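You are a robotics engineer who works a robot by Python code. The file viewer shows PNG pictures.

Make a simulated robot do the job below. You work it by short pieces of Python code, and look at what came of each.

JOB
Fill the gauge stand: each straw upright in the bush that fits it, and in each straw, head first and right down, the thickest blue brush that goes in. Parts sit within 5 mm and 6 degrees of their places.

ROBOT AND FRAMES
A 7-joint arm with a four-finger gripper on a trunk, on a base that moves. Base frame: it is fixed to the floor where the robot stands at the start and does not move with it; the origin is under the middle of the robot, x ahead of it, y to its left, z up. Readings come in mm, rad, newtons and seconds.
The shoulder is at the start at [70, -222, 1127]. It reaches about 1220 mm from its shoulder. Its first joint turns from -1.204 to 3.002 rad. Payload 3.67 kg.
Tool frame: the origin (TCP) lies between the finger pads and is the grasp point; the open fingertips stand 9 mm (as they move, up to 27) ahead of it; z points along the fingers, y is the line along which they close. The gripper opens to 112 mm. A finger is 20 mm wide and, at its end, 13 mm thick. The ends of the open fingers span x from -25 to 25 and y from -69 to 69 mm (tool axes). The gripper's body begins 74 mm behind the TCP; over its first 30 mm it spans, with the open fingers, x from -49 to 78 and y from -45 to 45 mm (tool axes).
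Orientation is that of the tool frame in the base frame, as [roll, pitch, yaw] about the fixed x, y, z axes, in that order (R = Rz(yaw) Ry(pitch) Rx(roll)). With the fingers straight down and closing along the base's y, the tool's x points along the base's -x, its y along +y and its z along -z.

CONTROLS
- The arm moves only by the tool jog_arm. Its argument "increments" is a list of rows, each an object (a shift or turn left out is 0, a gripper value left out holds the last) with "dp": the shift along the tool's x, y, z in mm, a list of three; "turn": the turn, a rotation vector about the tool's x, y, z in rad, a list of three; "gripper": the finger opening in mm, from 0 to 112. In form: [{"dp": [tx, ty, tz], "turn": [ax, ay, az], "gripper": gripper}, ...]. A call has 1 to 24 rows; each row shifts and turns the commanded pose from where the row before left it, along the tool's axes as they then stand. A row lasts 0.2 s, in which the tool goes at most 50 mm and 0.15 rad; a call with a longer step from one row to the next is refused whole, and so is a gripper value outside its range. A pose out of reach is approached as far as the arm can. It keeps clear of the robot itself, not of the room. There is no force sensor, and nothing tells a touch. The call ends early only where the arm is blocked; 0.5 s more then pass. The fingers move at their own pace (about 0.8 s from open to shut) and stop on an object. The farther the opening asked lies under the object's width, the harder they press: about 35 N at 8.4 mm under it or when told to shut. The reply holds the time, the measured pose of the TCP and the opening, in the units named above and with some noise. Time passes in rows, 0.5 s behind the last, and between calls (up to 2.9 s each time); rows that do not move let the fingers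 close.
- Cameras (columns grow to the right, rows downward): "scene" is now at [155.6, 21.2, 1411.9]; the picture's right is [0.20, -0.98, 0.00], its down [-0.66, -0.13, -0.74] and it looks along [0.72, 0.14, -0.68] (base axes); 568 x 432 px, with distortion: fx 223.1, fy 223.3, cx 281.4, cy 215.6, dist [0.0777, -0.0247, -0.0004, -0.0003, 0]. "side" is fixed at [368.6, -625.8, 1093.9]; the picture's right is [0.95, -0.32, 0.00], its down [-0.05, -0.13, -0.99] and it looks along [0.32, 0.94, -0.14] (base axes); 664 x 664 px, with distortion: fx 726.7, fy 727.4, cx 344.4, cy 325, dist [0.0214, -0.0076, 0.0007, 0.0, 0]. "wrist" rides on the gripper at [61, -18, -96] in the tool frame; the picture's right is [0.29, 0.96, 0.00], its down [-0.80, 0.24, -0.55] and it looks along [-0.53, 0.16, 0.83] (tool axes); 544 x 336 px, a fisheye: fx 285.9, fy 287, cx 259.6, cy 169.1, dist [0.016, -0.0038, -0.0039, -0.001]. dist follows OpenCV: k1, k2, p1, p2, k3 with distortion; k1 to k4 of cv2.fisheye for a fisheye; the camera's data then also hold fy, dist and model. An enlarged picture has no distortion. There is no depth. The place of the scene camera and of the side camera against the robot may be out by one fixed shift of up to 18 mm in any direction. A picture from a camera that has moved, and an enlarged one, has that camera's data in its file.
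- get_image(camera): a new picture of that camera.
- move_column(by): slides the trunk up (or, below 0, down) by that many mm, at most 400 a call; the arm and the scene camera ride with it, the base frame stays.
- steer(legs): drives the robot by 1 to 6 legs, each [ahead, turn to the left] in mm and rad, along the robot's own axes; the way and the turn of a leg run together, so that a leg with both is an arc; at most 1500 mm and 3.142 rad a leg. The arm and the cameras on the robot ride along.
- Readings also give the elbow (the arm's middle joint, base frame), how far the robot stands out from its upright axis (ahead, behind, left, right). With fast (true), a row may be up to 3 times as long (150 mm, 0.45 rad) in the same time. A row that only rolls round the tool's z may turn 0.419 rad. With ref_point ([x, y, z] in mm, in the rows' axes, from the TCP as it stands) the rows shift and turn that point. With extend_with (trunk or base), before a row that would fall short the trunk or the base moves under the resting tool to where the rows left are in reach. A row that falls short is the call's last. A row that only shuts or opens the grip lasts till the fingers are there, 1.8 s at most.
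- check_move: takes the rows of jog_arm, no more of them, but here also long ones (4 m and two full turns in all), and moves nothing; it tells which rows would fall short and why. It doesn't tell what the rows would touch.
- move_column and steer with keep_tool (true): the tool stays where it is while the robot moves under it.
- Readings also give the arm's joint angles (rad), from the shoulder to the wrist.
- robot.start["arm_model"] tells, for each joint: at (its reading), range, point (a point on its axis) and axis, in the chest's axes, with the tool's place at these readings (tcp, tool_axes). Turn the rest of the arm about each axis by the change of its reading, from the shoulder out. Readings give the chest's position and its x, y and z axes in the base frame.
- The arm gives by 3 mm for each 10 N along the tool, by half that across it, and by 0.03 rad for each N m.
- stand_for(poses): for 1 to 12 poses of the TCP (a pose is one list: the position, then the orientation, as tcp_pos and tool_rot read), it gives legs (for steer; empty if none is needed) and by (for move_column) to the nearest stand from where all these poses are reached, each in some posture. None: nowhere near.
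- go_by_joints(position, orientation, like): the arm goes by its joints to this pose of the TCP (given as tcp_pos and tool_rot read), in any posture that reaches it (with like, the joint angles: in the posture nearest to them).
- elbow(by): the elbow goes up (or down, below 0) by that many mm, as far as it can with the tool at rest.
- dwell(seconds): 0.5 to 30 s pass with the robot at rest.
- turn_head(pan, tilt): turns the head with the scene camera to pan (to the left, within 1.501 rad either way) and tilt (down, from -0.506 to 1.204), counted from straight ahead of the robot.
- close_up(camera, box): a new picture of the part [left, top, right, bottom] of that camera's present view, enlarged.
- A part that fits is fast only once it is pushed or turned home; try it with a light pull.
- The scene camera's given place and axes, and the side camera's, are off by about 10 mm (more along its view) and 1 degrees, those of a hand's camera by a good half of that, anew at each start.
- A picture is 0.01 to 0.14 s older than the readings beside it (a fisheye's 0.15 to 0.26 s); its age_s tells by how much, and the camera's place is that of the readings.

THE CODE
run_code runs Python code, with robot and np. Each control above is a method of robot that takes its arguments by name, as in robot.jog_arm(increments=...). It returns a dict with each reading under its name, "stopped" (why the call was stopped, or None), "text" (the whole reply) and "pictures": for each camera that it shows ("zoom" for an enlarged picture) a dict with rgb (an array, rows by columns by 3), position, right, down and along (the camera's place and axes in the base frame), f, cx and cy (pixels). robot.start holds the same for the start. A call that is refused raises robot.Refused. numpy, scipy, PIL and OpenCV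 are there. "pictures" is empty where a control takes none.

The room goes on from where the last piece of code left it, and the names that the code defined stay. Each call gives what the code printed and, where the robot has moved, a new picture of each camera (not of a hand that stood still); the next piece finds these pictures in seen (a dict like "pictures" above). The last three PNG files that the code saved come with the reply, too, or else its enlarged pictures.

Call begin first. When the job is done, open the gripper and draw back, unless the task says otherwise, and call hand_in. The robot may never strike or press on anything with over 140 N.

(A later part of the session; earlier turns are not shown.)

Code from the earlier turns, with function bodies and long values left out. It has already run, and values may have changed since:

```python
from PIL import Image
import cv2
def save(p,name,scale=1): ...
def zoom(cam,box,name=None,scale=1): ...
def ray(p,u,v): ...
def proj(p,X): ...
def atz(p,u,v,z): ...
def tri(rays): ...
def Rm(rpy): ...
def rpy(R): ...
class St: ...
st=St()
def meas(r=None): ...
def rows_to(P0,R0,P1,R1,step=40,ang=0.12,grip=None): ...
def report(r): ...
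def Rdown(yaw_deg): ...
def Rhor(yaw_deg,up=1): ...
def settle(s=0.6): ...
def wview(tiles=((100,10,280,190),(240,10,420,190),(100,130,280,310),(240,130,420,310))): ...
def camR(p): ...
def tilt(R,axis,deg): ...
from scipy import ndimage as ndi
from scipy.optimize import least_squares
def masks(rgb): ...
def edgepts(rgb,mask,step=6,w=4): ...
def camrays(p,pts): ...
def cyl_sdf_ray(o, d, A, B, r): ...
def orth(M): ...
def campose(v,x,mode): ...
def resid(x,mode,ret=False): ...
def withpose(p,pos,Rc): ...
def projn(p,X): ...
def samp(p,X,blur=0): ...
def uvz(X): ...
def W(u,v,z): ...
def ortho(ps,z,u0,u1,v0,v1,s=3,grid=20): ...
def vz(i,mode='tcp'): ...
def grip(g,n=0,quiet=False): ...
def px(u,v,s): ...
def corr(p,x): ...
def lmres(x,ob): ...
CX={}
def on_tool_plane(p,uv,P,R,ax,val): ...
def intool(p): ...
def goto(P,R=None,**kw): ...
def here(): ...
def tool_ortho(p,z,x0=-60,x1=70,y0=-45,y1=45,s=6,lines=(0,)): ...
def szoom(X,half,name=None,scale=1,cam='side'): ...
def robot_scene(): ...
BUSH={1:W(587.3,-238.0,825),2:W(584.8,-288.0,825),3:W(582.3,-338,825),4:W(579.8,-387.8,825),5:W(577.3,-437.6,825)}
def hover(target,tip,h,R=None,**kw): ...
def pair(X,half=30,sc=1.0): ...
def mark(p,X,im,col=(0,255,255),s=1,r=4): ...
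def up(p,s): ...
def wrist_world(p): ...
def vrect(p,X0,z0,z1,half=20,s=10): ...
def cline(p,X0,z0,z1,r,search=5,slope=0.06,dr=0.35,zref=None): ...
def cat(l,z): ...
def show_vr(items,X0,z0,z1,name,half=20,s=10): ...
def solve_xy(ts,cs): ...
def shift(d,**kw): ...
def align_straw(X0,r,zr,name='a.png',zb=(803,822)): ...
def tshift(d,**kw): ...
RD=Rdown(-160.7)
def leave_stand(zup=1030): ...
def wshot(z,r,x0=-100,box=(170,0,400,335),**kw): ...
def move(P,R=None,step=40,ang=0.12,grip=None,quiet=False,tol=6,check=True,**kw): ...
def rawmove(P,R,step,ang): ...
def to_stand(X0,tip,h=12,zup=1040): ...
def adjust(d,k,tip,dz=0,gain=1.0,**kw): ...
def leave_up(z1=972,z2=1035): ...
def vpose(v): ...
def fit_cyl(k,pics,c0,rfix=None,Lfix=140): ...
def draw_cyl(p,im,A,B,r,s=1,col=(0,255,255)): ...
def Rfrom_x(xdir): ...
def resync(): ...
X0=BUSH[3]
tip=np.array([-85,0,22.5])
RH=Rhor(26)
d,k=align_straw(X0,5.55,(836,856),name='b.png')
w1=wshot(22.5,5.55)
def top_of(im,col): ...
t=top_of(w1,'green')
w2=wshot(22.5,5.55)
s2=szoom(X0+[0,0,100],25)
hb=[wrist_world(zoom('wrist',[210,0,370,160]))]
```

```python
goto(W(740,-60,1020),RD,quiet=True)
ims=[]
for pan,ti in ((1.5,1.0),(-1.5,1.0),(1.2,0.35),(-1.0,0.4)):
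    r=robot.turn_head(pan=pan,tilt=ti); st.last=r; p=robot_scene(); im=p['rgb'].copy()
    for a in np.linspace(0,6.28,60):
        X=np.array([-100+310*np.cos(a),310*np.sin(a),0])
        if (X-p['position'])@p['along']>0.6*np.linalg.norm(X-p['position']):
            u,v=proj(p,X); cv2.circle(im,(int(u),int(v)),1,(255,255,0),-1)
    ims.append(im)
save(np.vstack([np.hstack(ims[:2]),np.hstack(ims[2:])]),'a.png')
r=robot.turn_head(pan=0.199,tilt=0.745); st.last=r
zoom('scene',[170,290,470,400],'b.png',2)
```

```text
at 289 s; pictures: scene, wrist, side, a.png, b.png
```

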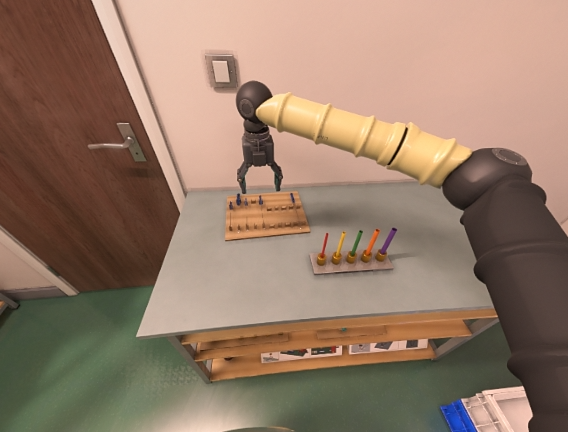

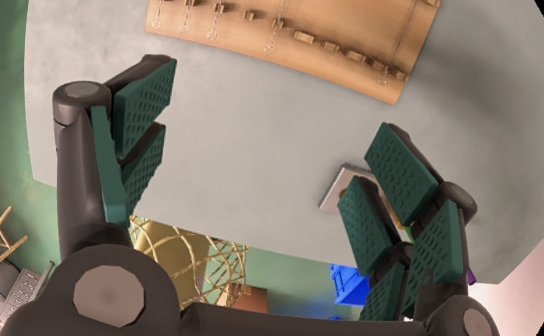

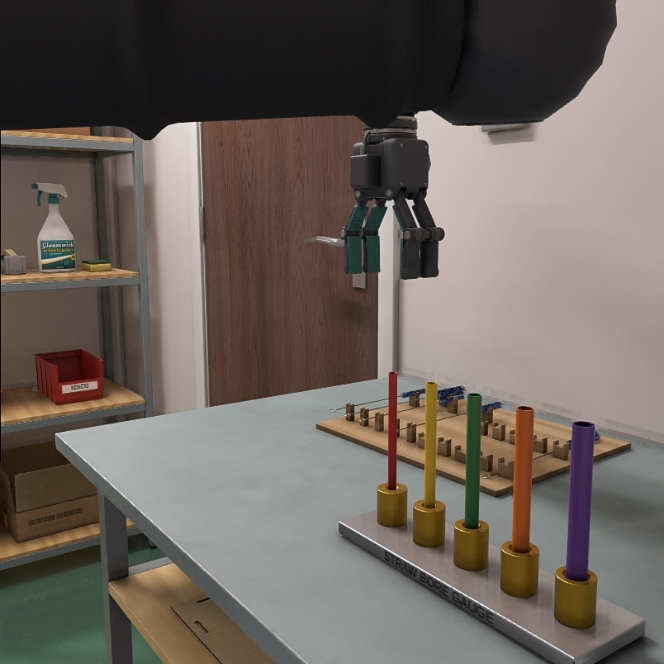

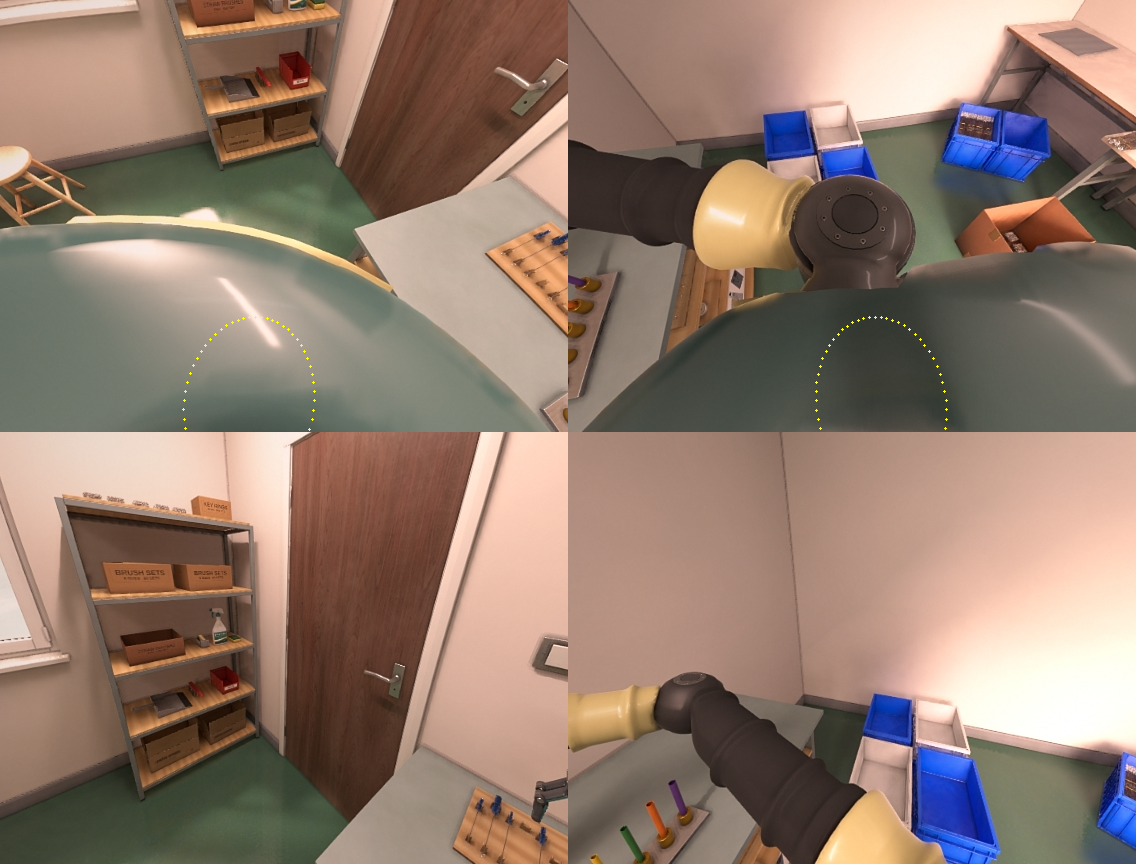

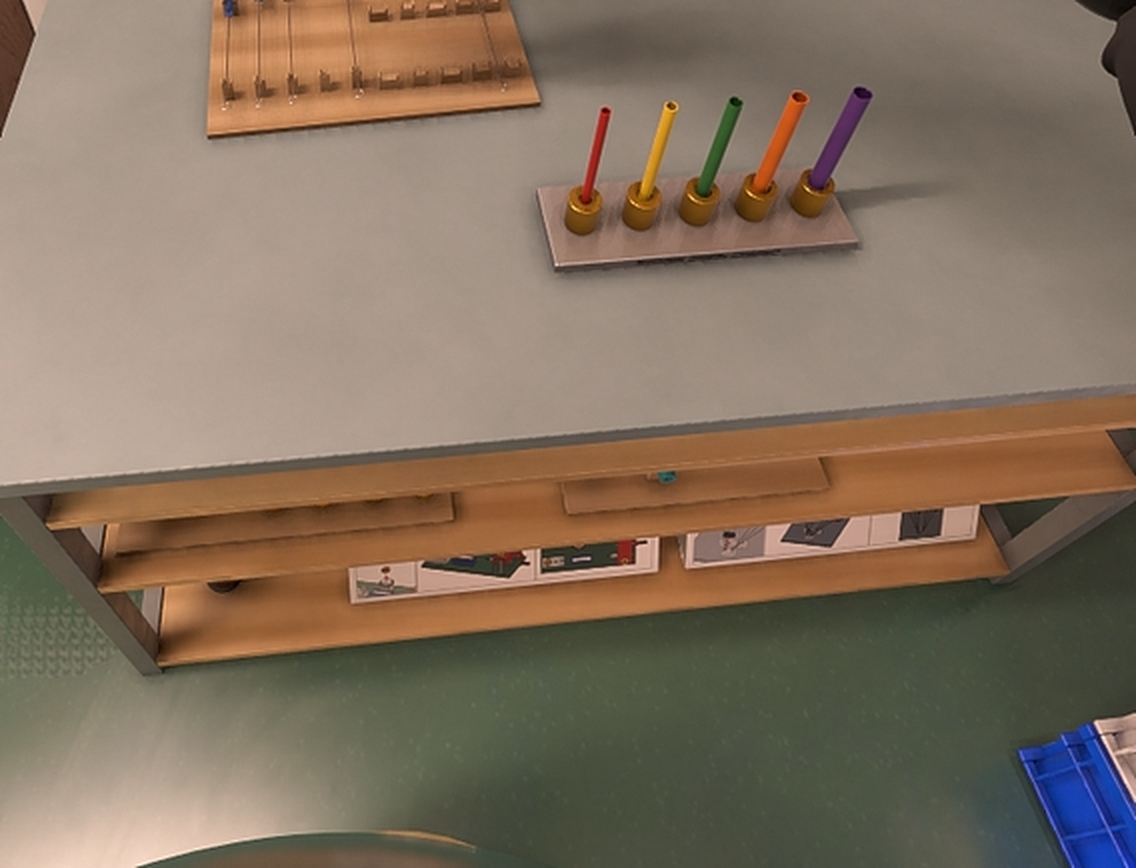

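```python
goto(W(700,120,1050),tilt(RD,'y',-22),grip=112); settle()
p=robot.get_image(camera='wrist')['pictures']['wrist']; im=np.array(Image.fromarray(p['rgb']).resize((1088,672),Image.LANCZOS))
for c,col in ((0,(0,255,255)),(-110,(255,255,0))):
    for a in np.linspace(0,6.28,60):
        u,v=proj(p,[c+300*np.cos(a),300*np.sin(a),0]); cv2.circle(im,(int(u*2),int(v*2)),2,col,-1)
save(im,'a.png')
```

```text
t 291.3 tcp [ 617.8  347.6 1048.9] err [-3.2   1.38  1.7 ] rerr(mrad) [-6.32 -3.25  3.99] grip 111.5 stopped None
at 292 s; pictures: scene, wrist, side, a.png
```

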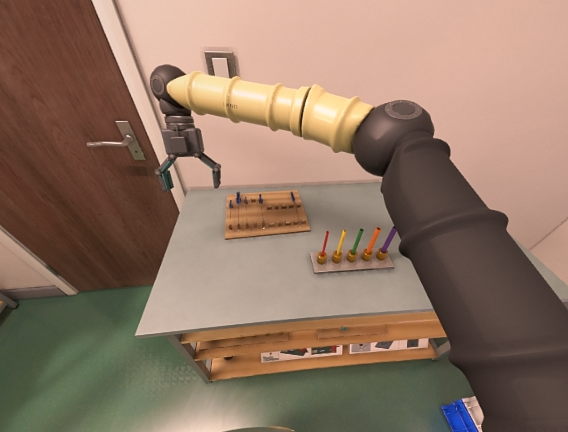

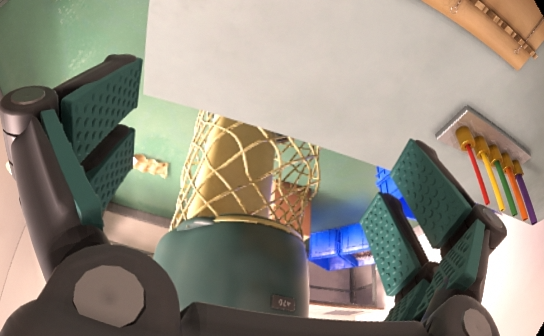

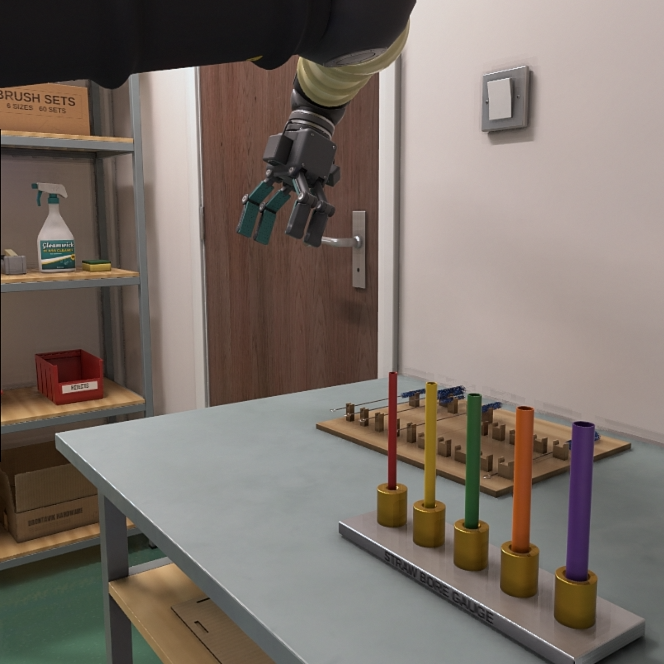

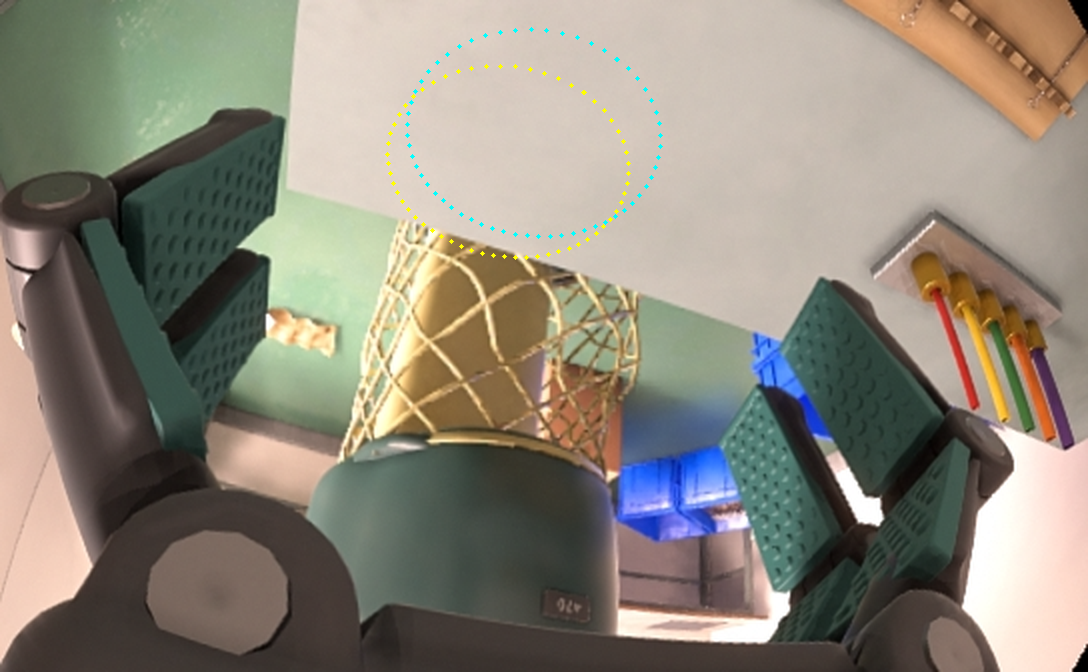

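```python
print(atz(p,150,165,0),atz(p,290,183,0))
goto(W(740,20,1030),RD,quiet=True)
r=robot.steer(legs=[[-110,0]]); st.last=r; print(r['text']); settle(1.0); resync()
RB=Rdown(19.3)
goto(W(700,-20,1000),Rdown(-70),quiet=True)
goto(W(780,-10,900),RB); v18=wview()
save(ortho([withpose(z,*vpose(v18)) for z in v18['z']],808.3,720,990,-140,90,s=4,grid=10),'a.png')
print(st.last['joint angles'])
z2=corr(zoom('scene',[290,180,400,265]),CX['scene']); im=up(z2,2)
for i in BUSH: mark(z2,BUSH[i],im,s=2,r=8); mark(z2,BUSH[i]+[0,0,106.3],im,s=2,r=8)
mark(z2,W(731,-237.1,788),im,s=2,r=8)
save(im,'b.png')
```

```text
[-1186.05   208.6      0.  ] [-647.32 -688.23    0.  ]
time_s: 295.4
tcp_pos: [580.7, 265.2, 1029.5]
tool_rot: [3.139, -0.002, 0.343]
grip_width: 111.5
joint angles: [1.845, 0.033, 1.466, 1.452, 1.852, 1.515, 1.054]
elbow: [463.8, -199.5, 1272.5]
trunk travel left (down, up): [-579.0, 261.0]
robot x, y, heading: [-105.3, 0.8, 0.004]
stands out: [766.0, 280.0, 344.0, 300.0]
chest position: [-110.2, -0.7, 1131.0]
chest axes: [[1.0, 0.0018, 0.0006], [-0.0018, 1.0, 0.0001], [-0.0006, -0.0001, 1.0]]
head pan, tilt: [0.199, 0.747]
t 302.9 tcp [739.6 247.5 899.3] err [ 0.13 -2.46  2.1 ] rerr(mrad) [ 0.89 -0.75 -0.26] grip 111.5 stopped None
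view 18 took 9.6
[1.609, -0.052, 1.492, 1.025, 1.648, 1.522, -2.402]
at 303 s; pictures: scene, wrist, side, a.png, b.png
```

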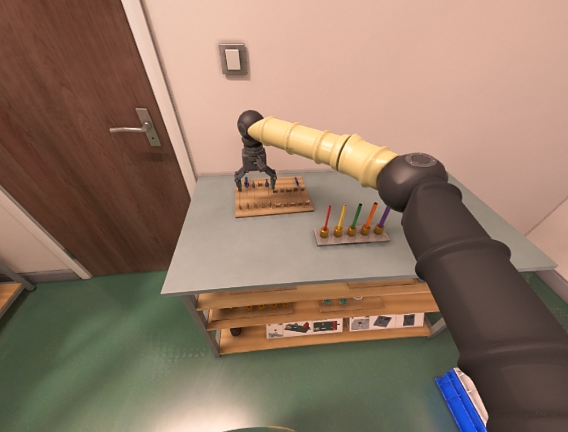

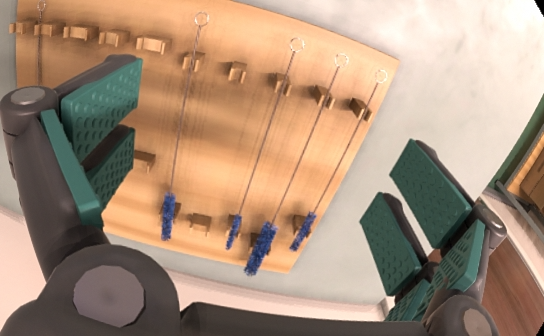

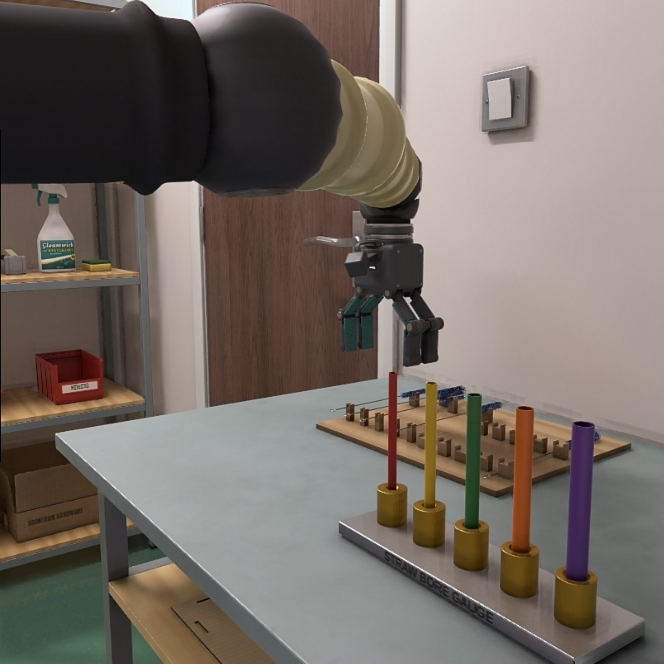

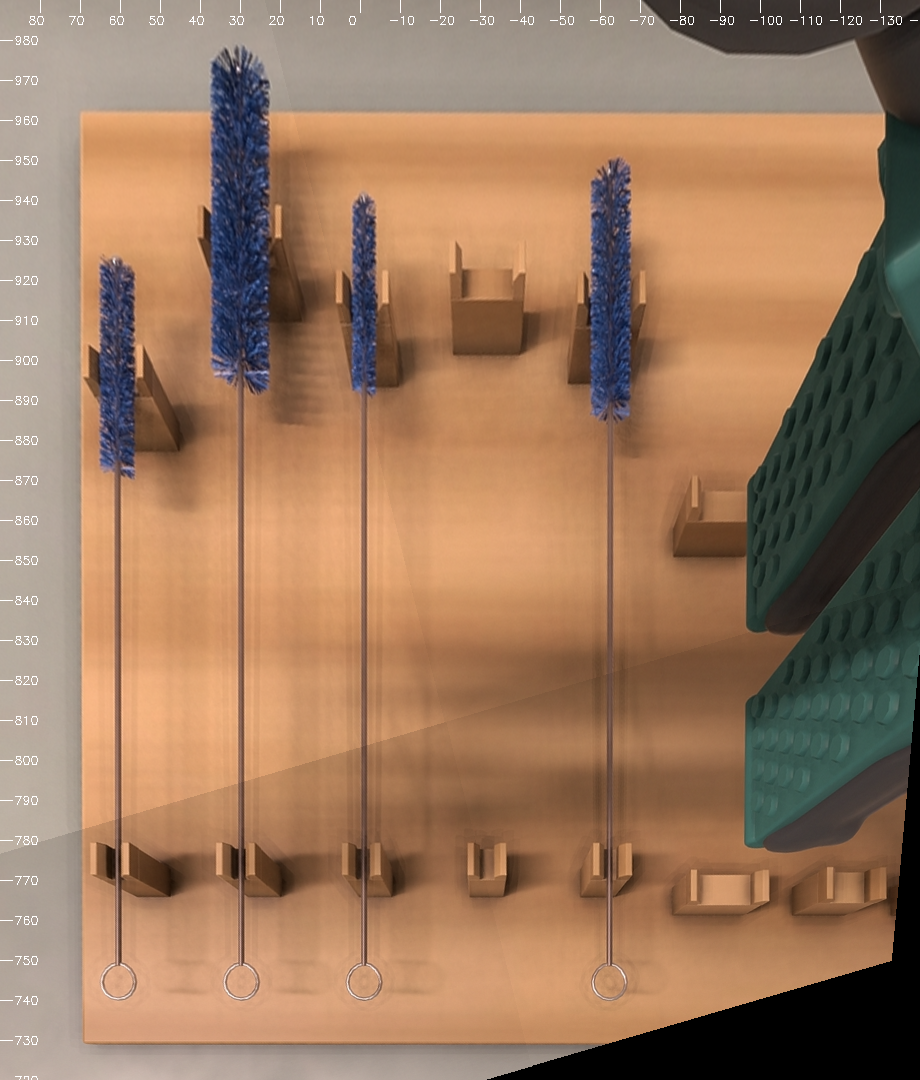

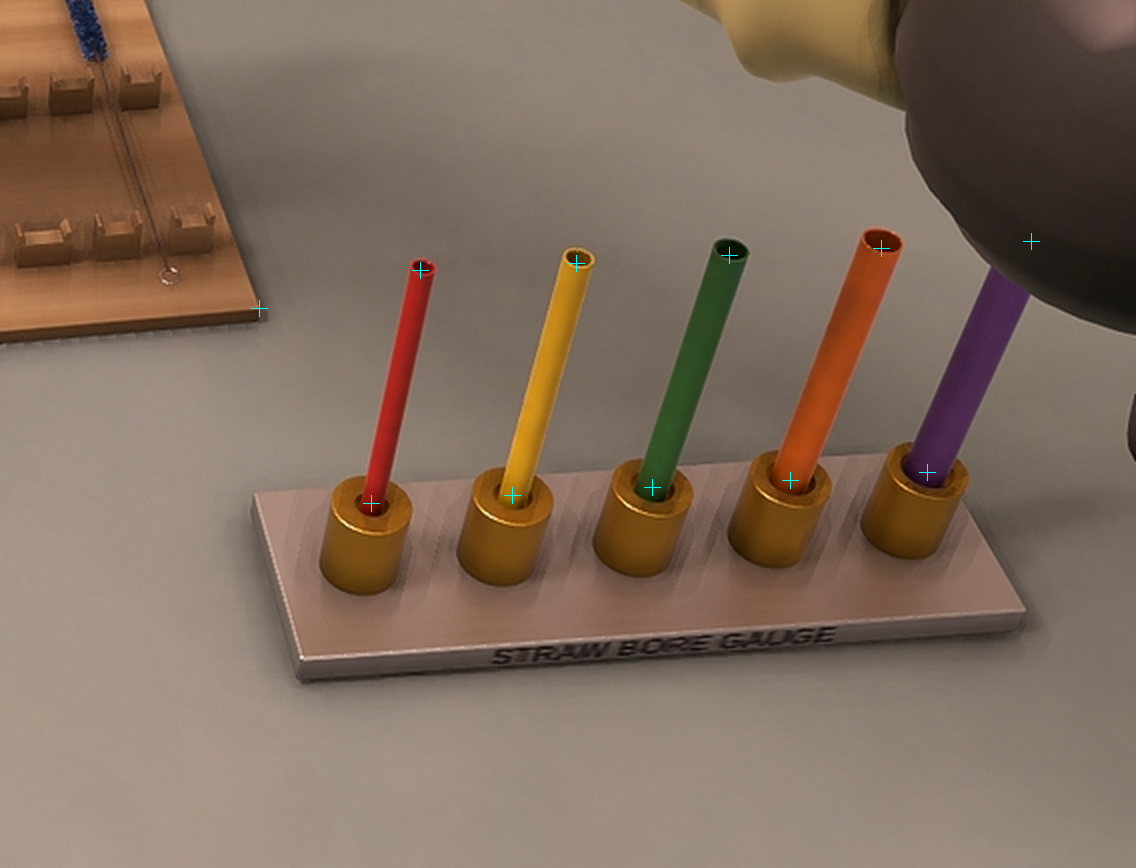

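```python
goto(W(808,30.3,870),RB,grip=14,quiet=True)
goto(W(808,30.3,848),RB,step=10); settle()
save(wshot(848-809,0.75,x0=-120),'a.png')
```

```text
t 305.8 tcp [750.9 295.6 847.1] err [-1.68 -1.65  1.9 ] rerr(mrad) [-4.29 -4.68 -0.26] grip 14.0 stopped None
at 306 s; pictures: scene, wrist, side, a.png
```

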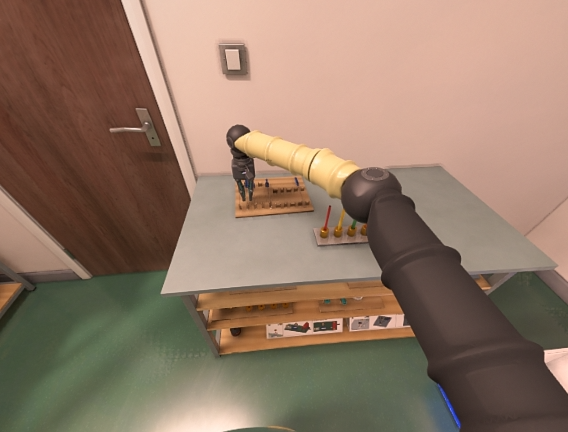

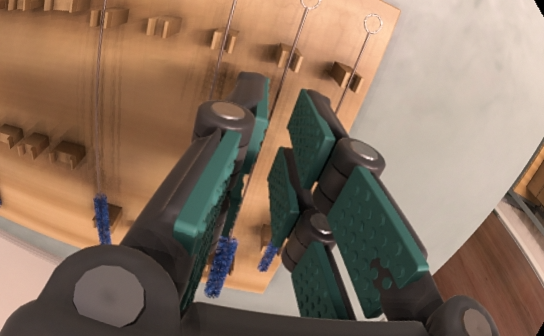

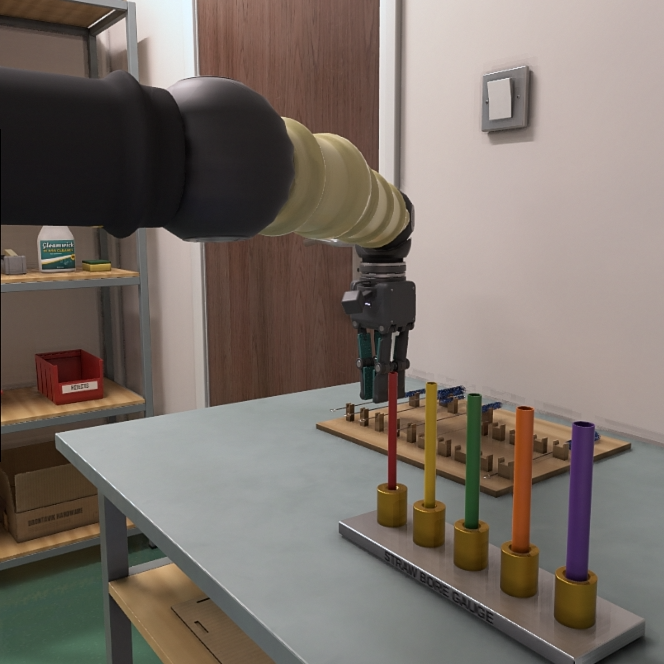

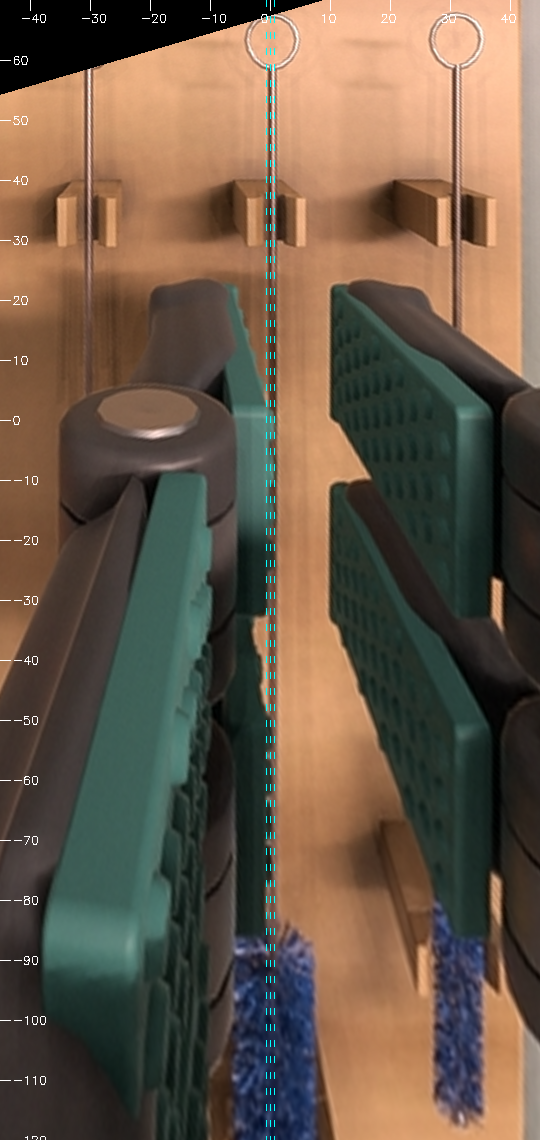

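```python
goto(W(809.5,30.5,822),RB,step=5); settle(0.5)
w1=wshot(13.5,0.75,x0=-175,s=5)
grip(0,2)
w2=wshot(13.5,0.75,x0=-175,s=5)
goto(W(809.5,30.5,845),RB,step=5); settle(0.5)
w3=wshot(13.5,0.75,x0=-175,s=5)
save(np.hstack([w1,w2,w3]),'a.png')
szoom(W(850,30,825),130,'b.png',1.5)
```

```text
t 308.0 tcp [754.8 295.4 822.4] err [ 0.87 -2.54  3.2 ] rerr(mrad) [-4.29 -4.68 -0.26] grip 14.0 stopped None
t 309.4 tcp [754.4 295.8 822.2] err [ 0.47 -2.14  3.  ] rerr(mrad) [-3.63 -6.57 -0.27] grip 0.9 stopped None
t 310.8 tcp [754.4 295.9 844.6] err [ 0.47 -2.04  2.4 ] rerr(mrad) [-7.45 -4.72 -2.26] grip 0.9 stopped None
at 311 s; pictures: scene, wrist, side, a.png, b.png
```

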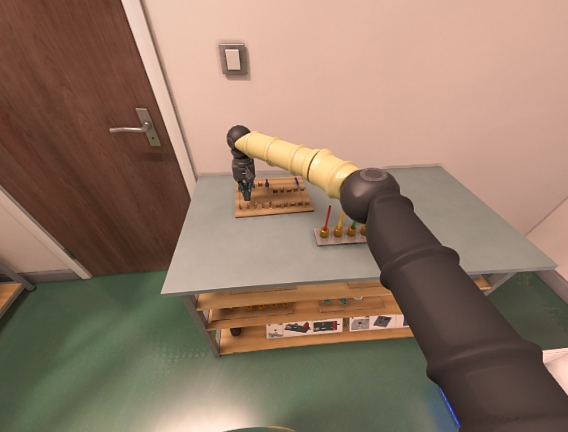

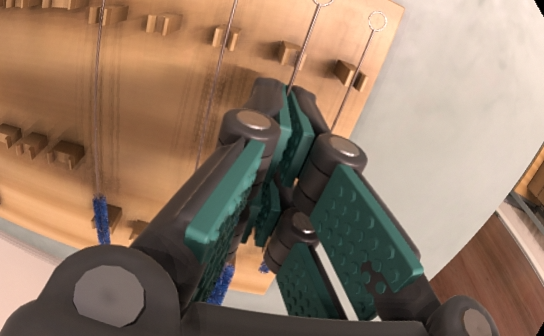

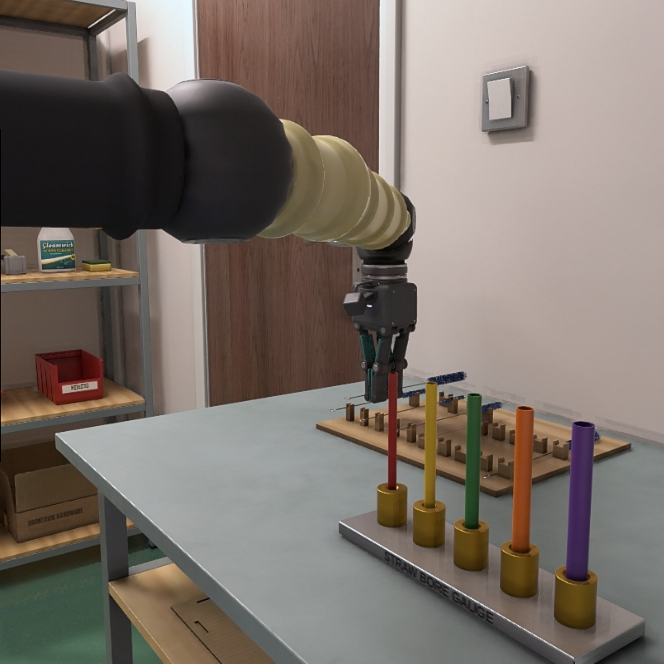

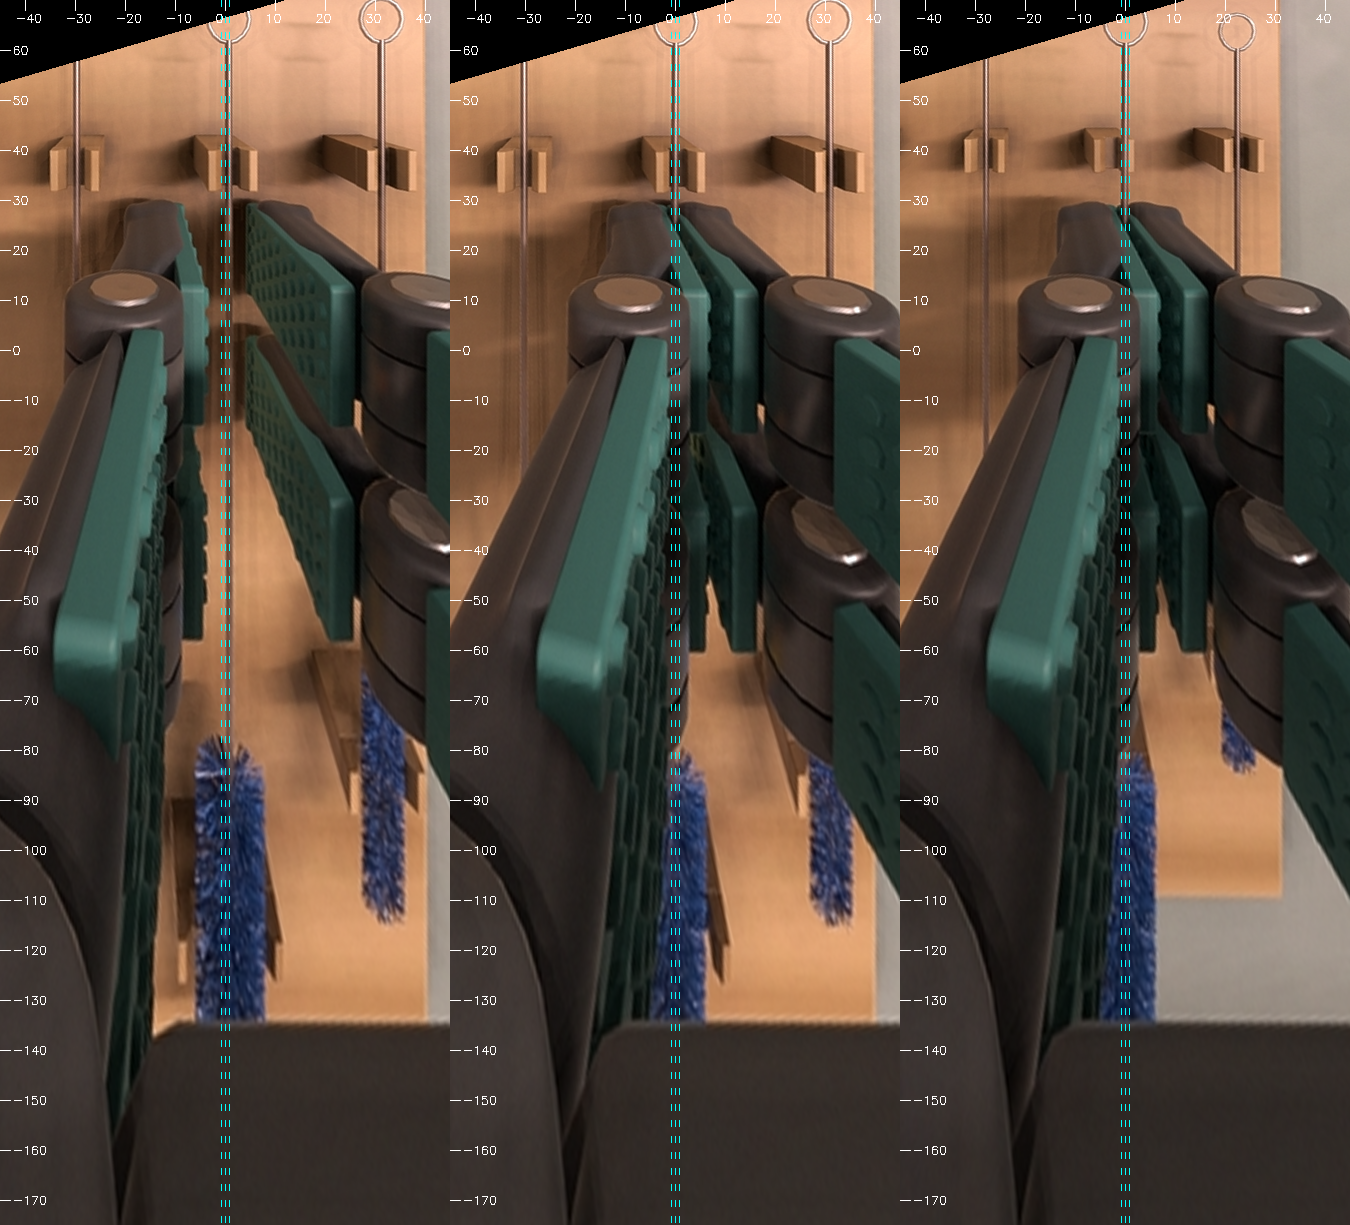

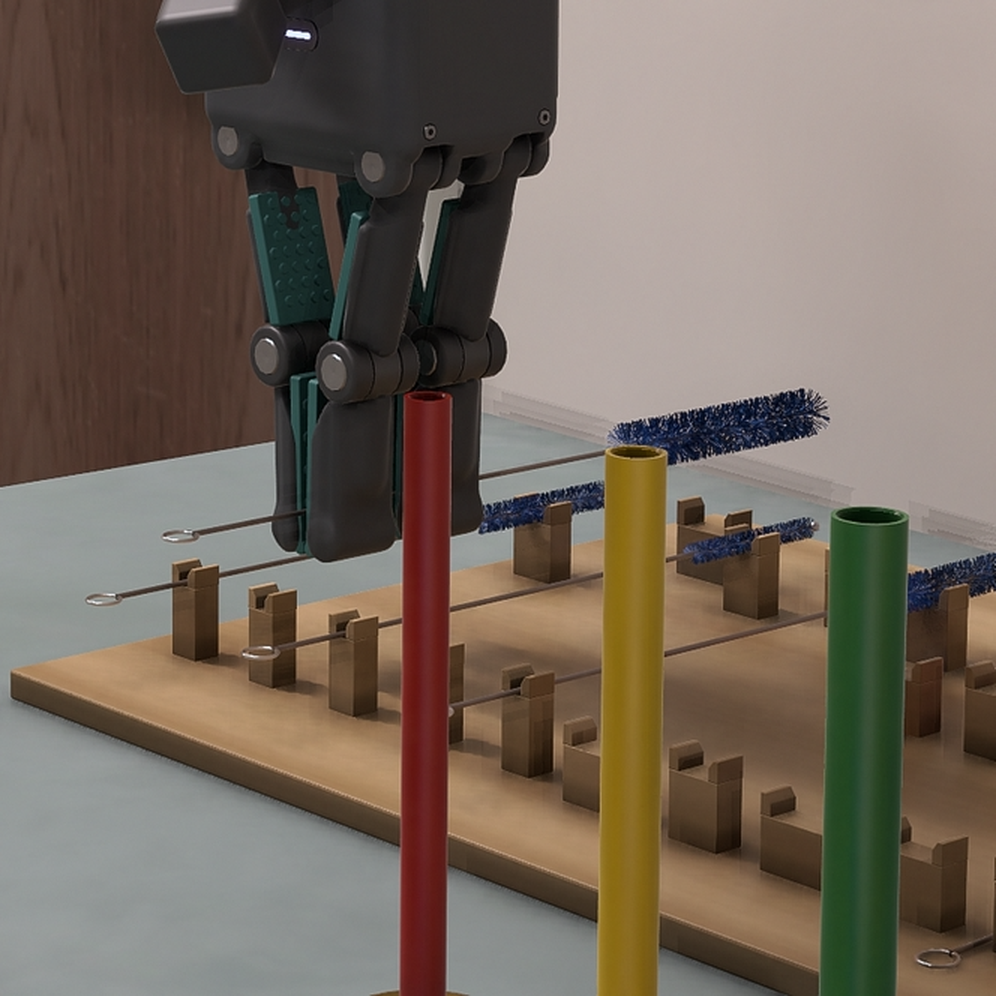

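```python
TOPZ=931.5
TOP={i:BUSH[i]+[0,0,TOPZ-825] for i in BUSH}
def brush_transfer(i,tip,h=25,via=True):
    p=uvz(here())
    goto(W(p[0],p[1],900),st.R,step=20,quiet=True)
    goto(W(750,-10,1030),Rdown(-20),quiet=True,ang=0.1)
    goto(W(750,-10,1060),Rdown(-90),quiet=True,ang=0.12)
    goto(W(750,-10,1080),RD,quiet=True,ang=0.12)
    P=TOP[i]+[0,0,h]-RH@tip
    goto(W(700,-120,max(P[2]+20,1110)),tilt(RH,'y',-40),quiet=True,ang=0.1)
    goto(W(600,-190,P[2]+25),RH,ang=0.1)
    goto(P+[0,0,25],RH,step=25,quiet=True)
    goto(P,RH,step=10)
    print(st.last['joint angles'],st.last['elbow'])
RH=Rhor(24); tip=np.array([-166,0,13.5])
brush_transfer(5,tip)
```

```text
t 323.6 tcp [ 627.5   18.2 1147.7] err [-1.58 -2.39  3.  ] rerr(mrad) [ 0.05 -0.79  5.71] grip 0.9 stopped None
t 327.4 tcp [ 676.1 -225.9 1121.7] err [-0.31 -1.17  2.  ] rerr(mrad) [-1.31  1.22 -0.47] grip 0.9 stopped None
[1.773, 1.206, 1.335, 2.199, -0.091, 0.571, 1.716] [179.5, -694.7, 1158.6]
at 327 s; pictures: scene, wrist, side
```

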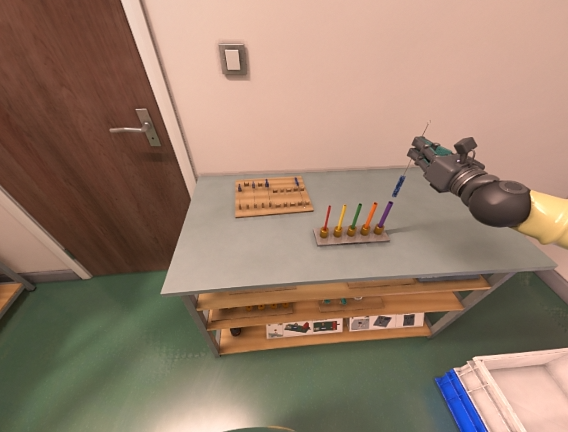

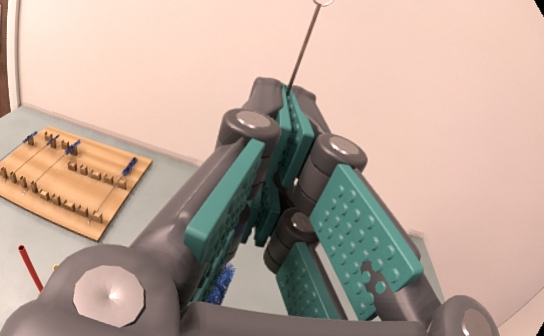

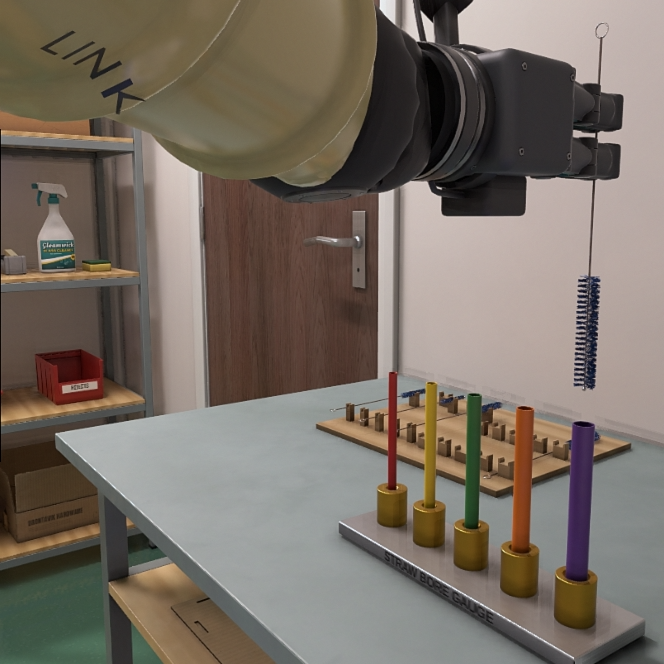

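```python
def headline(p,X0,z0,z1,r):
    s=10
    o,ok,zs,ts,t,n=vrect(p,X0,z0,z1,half=r+7,s=s)
    o=ndi.gaussian_filter(o,(1,1,0)); tot=o.sum(2)+30
    bl=(o[...,2]-o[...,0])/tot
    bg=np.median(np.r_[bl[:,:15].ravel(),bl[:,-15:].ravel()]); fg=np.percentile(bl,90)
    m=np.clip((bl-bg)/(fg-bg+1e-6),0,1)
    cs=[];zz=[];rr=[]
    for a in range(0,len(zs)-69,35):
        pr=m[a:a+70].mean(0); pk=np.percentile(pr,85); idx=np.where(pr>0.35*pk)[0]
        if len(idx)<5: continue
        cs.append((ts[idx[0]]+ts[idx[-1]])/2); rr.append((ts[idx[-1]]-ts[idx[0]])/2); zz.append(zs[a:a+70].mean())
    cs,zz=np.array(cs),np.array(zz); zm=zz.mean()
    k=np.polyfit(zz-zm,cs,1)[0] if len(cs)>2 else 0
    return {'c':np.median(cs-k*(zz-zm)),'k':k,'r':np.median(rr),'zm':zm,'t':t,'z0':z0,'z1':z1}
def wireline(p,X0,z0,z1,search=6):
    s=12
    o,ok,zs,ts,t,n=vrect(p,X0,z0,z1,half=search+4,s=s)
    o=np.sqrt(np.maximum(o,0)+8)
    bg=ndi.median_filter(o[::6],size=(1,61,1)); dv=np.linalg.norm(o[::6]-bg,axis=2); zs=zs[::6]
    cs=[];zz=[]
    for a in range(0,len(zs)-9,5):
        pr=ndi.uniform_filter1d(dv[a:a+10].mean(0),18); pr[abs(ts)>search]=0; i=np.argmax(pr)
        w=np.maximum(pr-0.5*pr[i],0)*(abs(ts-ts[i])<2); cs.append((w*ts).sum()/w.sum()); zz.append(zs[a:a+10].mean())
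    cs,zz=np.array(cs),np.array(zz); zm=zz.mean()
    c,k=least_squares(lambda x:x[0]+x[1]*(zz-zm)-cs,[np.median(cs),0],loss='cauchy',f_scale=0.15).x
    return {'c':c,'k':k,'r':0.75,'zm':zm,'t':t,'z0':z0,'z1':z1}
def align_brush(i,rs,rh,ztip,Lh,zw1,name='a.png',s=7):
    settle(0.5); X0=TOP[i]
    res=[];ts=[];cs=[];ks=[];kst=[]
    zc=(890+zw1)/2; half=(zw1-890)/2+8
    for cam in ('side','scene'):
        p=szoom([X0[0],X0[1],zc],half if cam=='side' else half*1.15,cam=cam)
        lh=headline(p,X0,ztip+5,ztip+Lh-6,rh); lw=wireline(p,X0,ztip+Lh+8,zw1); ls=cline(p,X0,893,924,rs,search=4,slope=0.04,dr=0.2)
        kk=(lw['c']-lh['c'])/(lw['zm']-lh['zm']); ctip=lh['c']+kk*(ztip-lh['zm'])
        print(cam,'head',round(lh['c'],2),'k',round(lh['k'],3),'r',round(lh['r'],2),'| wire',round(lw['c'],2),'k',round(lw['k'],3),'| kk',round(kk,3),'tip',round(ctip,2),'| straw top',round(cat(ls,TOPZ),2),'k',round(ls['k'],3))
        res.append((p,[lh,lw,ls])); ts.append(lh['t']); cs.append(ctip-cat(ls,TOPZ)); ks.append(kk)
    show_vr(res,X0,890,zw1+3,name,half=22,s=s)
    d,_=solve_xy(ts,cs); k,_=solve_xy(ts,ks); print('offset',d,'lean mrad',k*1000); return d,k
hover(TOP[5],tip,9,step=6)
d,k=align_brush(5,7.2,7,940,77,1050)
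```

```text
t 328.4 tcp [ 676.6 -227.2 1106.3] err [ 0.19 -2.47  2.6 ] rerr(mrad) [-0.48  1.73  0.71] grip 0.9 stopped None
side head -0.99 k -0.002 r 6.55 | wire -1.0 k -0.001 | kk -0.0 tip -0.99 | straw top 0.02 k 0.0
scene head -0.94 k 0.004 r 6.6 | wire -0.65 k 0.001 | kk 0.005 tip -1.13 | straw top -0.79 k 0.0
offset [-0.76  0.67  0.  ] lean mrad [-3.21 -4.03  0.  ]
at 329 s; pictures: scene, wrist, side, a.png
```

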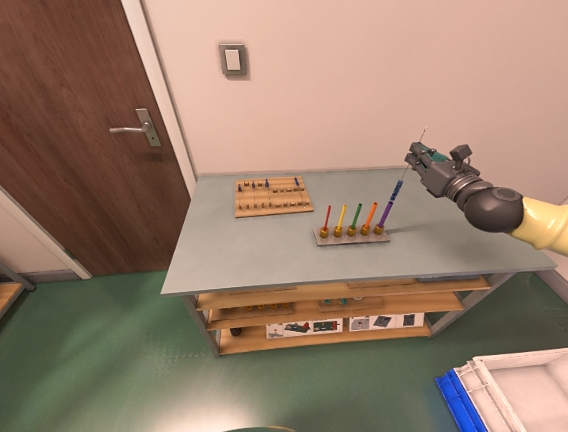

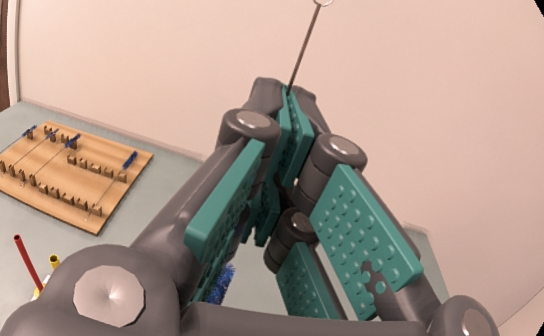

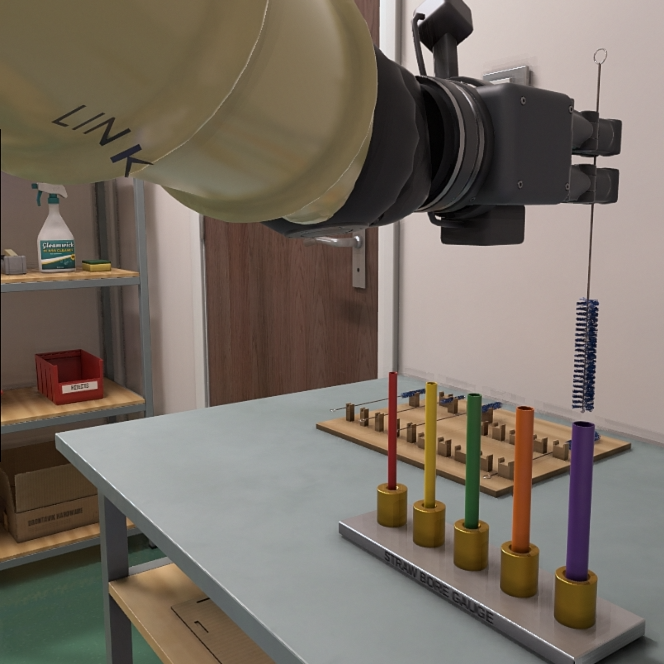

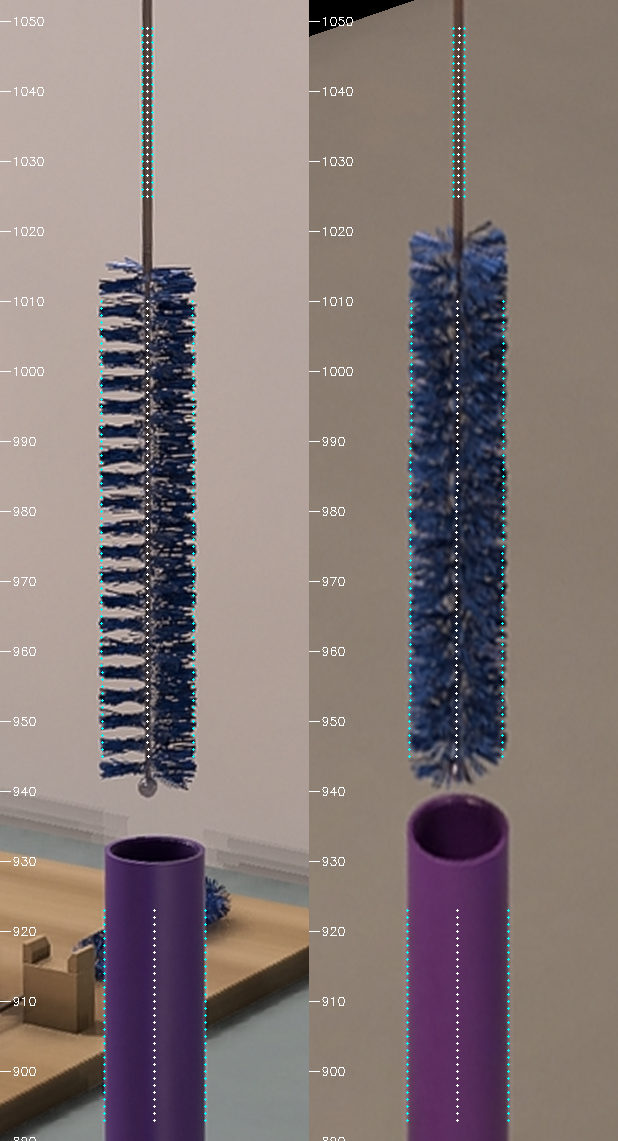

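```python
adjust(d,k*0,tip,dz=-4.5,gain=0.9)
d,k=align_brush(5,7.2,7,936,77,1046)
def ringshot(zt=13.5):
    return tool_ortho(zoom('wrist',[250,0,370,120]),zt,x0=15,x1=75,y0=-20,y1=20,s=10,lines=())
if np.linalg.norm(d)<0.9:
    r0=ringshot()
    shift([-d[0]*0.7,-d[1]*0.7,-15],step=1.5); settle(0.5)
    save(np.hstack([r0,ringshot()]),'b.png')
    a=szoom(TOP[5]+[0,0,5],30);b=szoom(TOP[5]+[0,0,5],45,cam='scene')
    show_vr([(a,[]),(b,[])],TOP[5],905,960,'c.png',s=12)
```

```text
t 329.6 tcp [ 676.2 -227.1 1101.4] err [-0.9  -1.77  2.2 ] rerr(mrad) [-1.25  1.29  1.53] grip 0.9 stopped None
side head 0.17 k -0.002 r 6.55 | wire 0.15 k -0.001 | kk -0.0 tip 0.18 | straw top 0.02 k 0.0
scene head 0.33 k 0.003 r 6.55 | wire 0.6 k 0.001 | kk 0.005 tip 0.15 | straw top -0.76 k 0.0
offset [-0.42 -0.81  0.  ] lean mrad [-3.21 -3.68  0.  ]
at 330 s; pictures: scene, wrist, side, a.png
```

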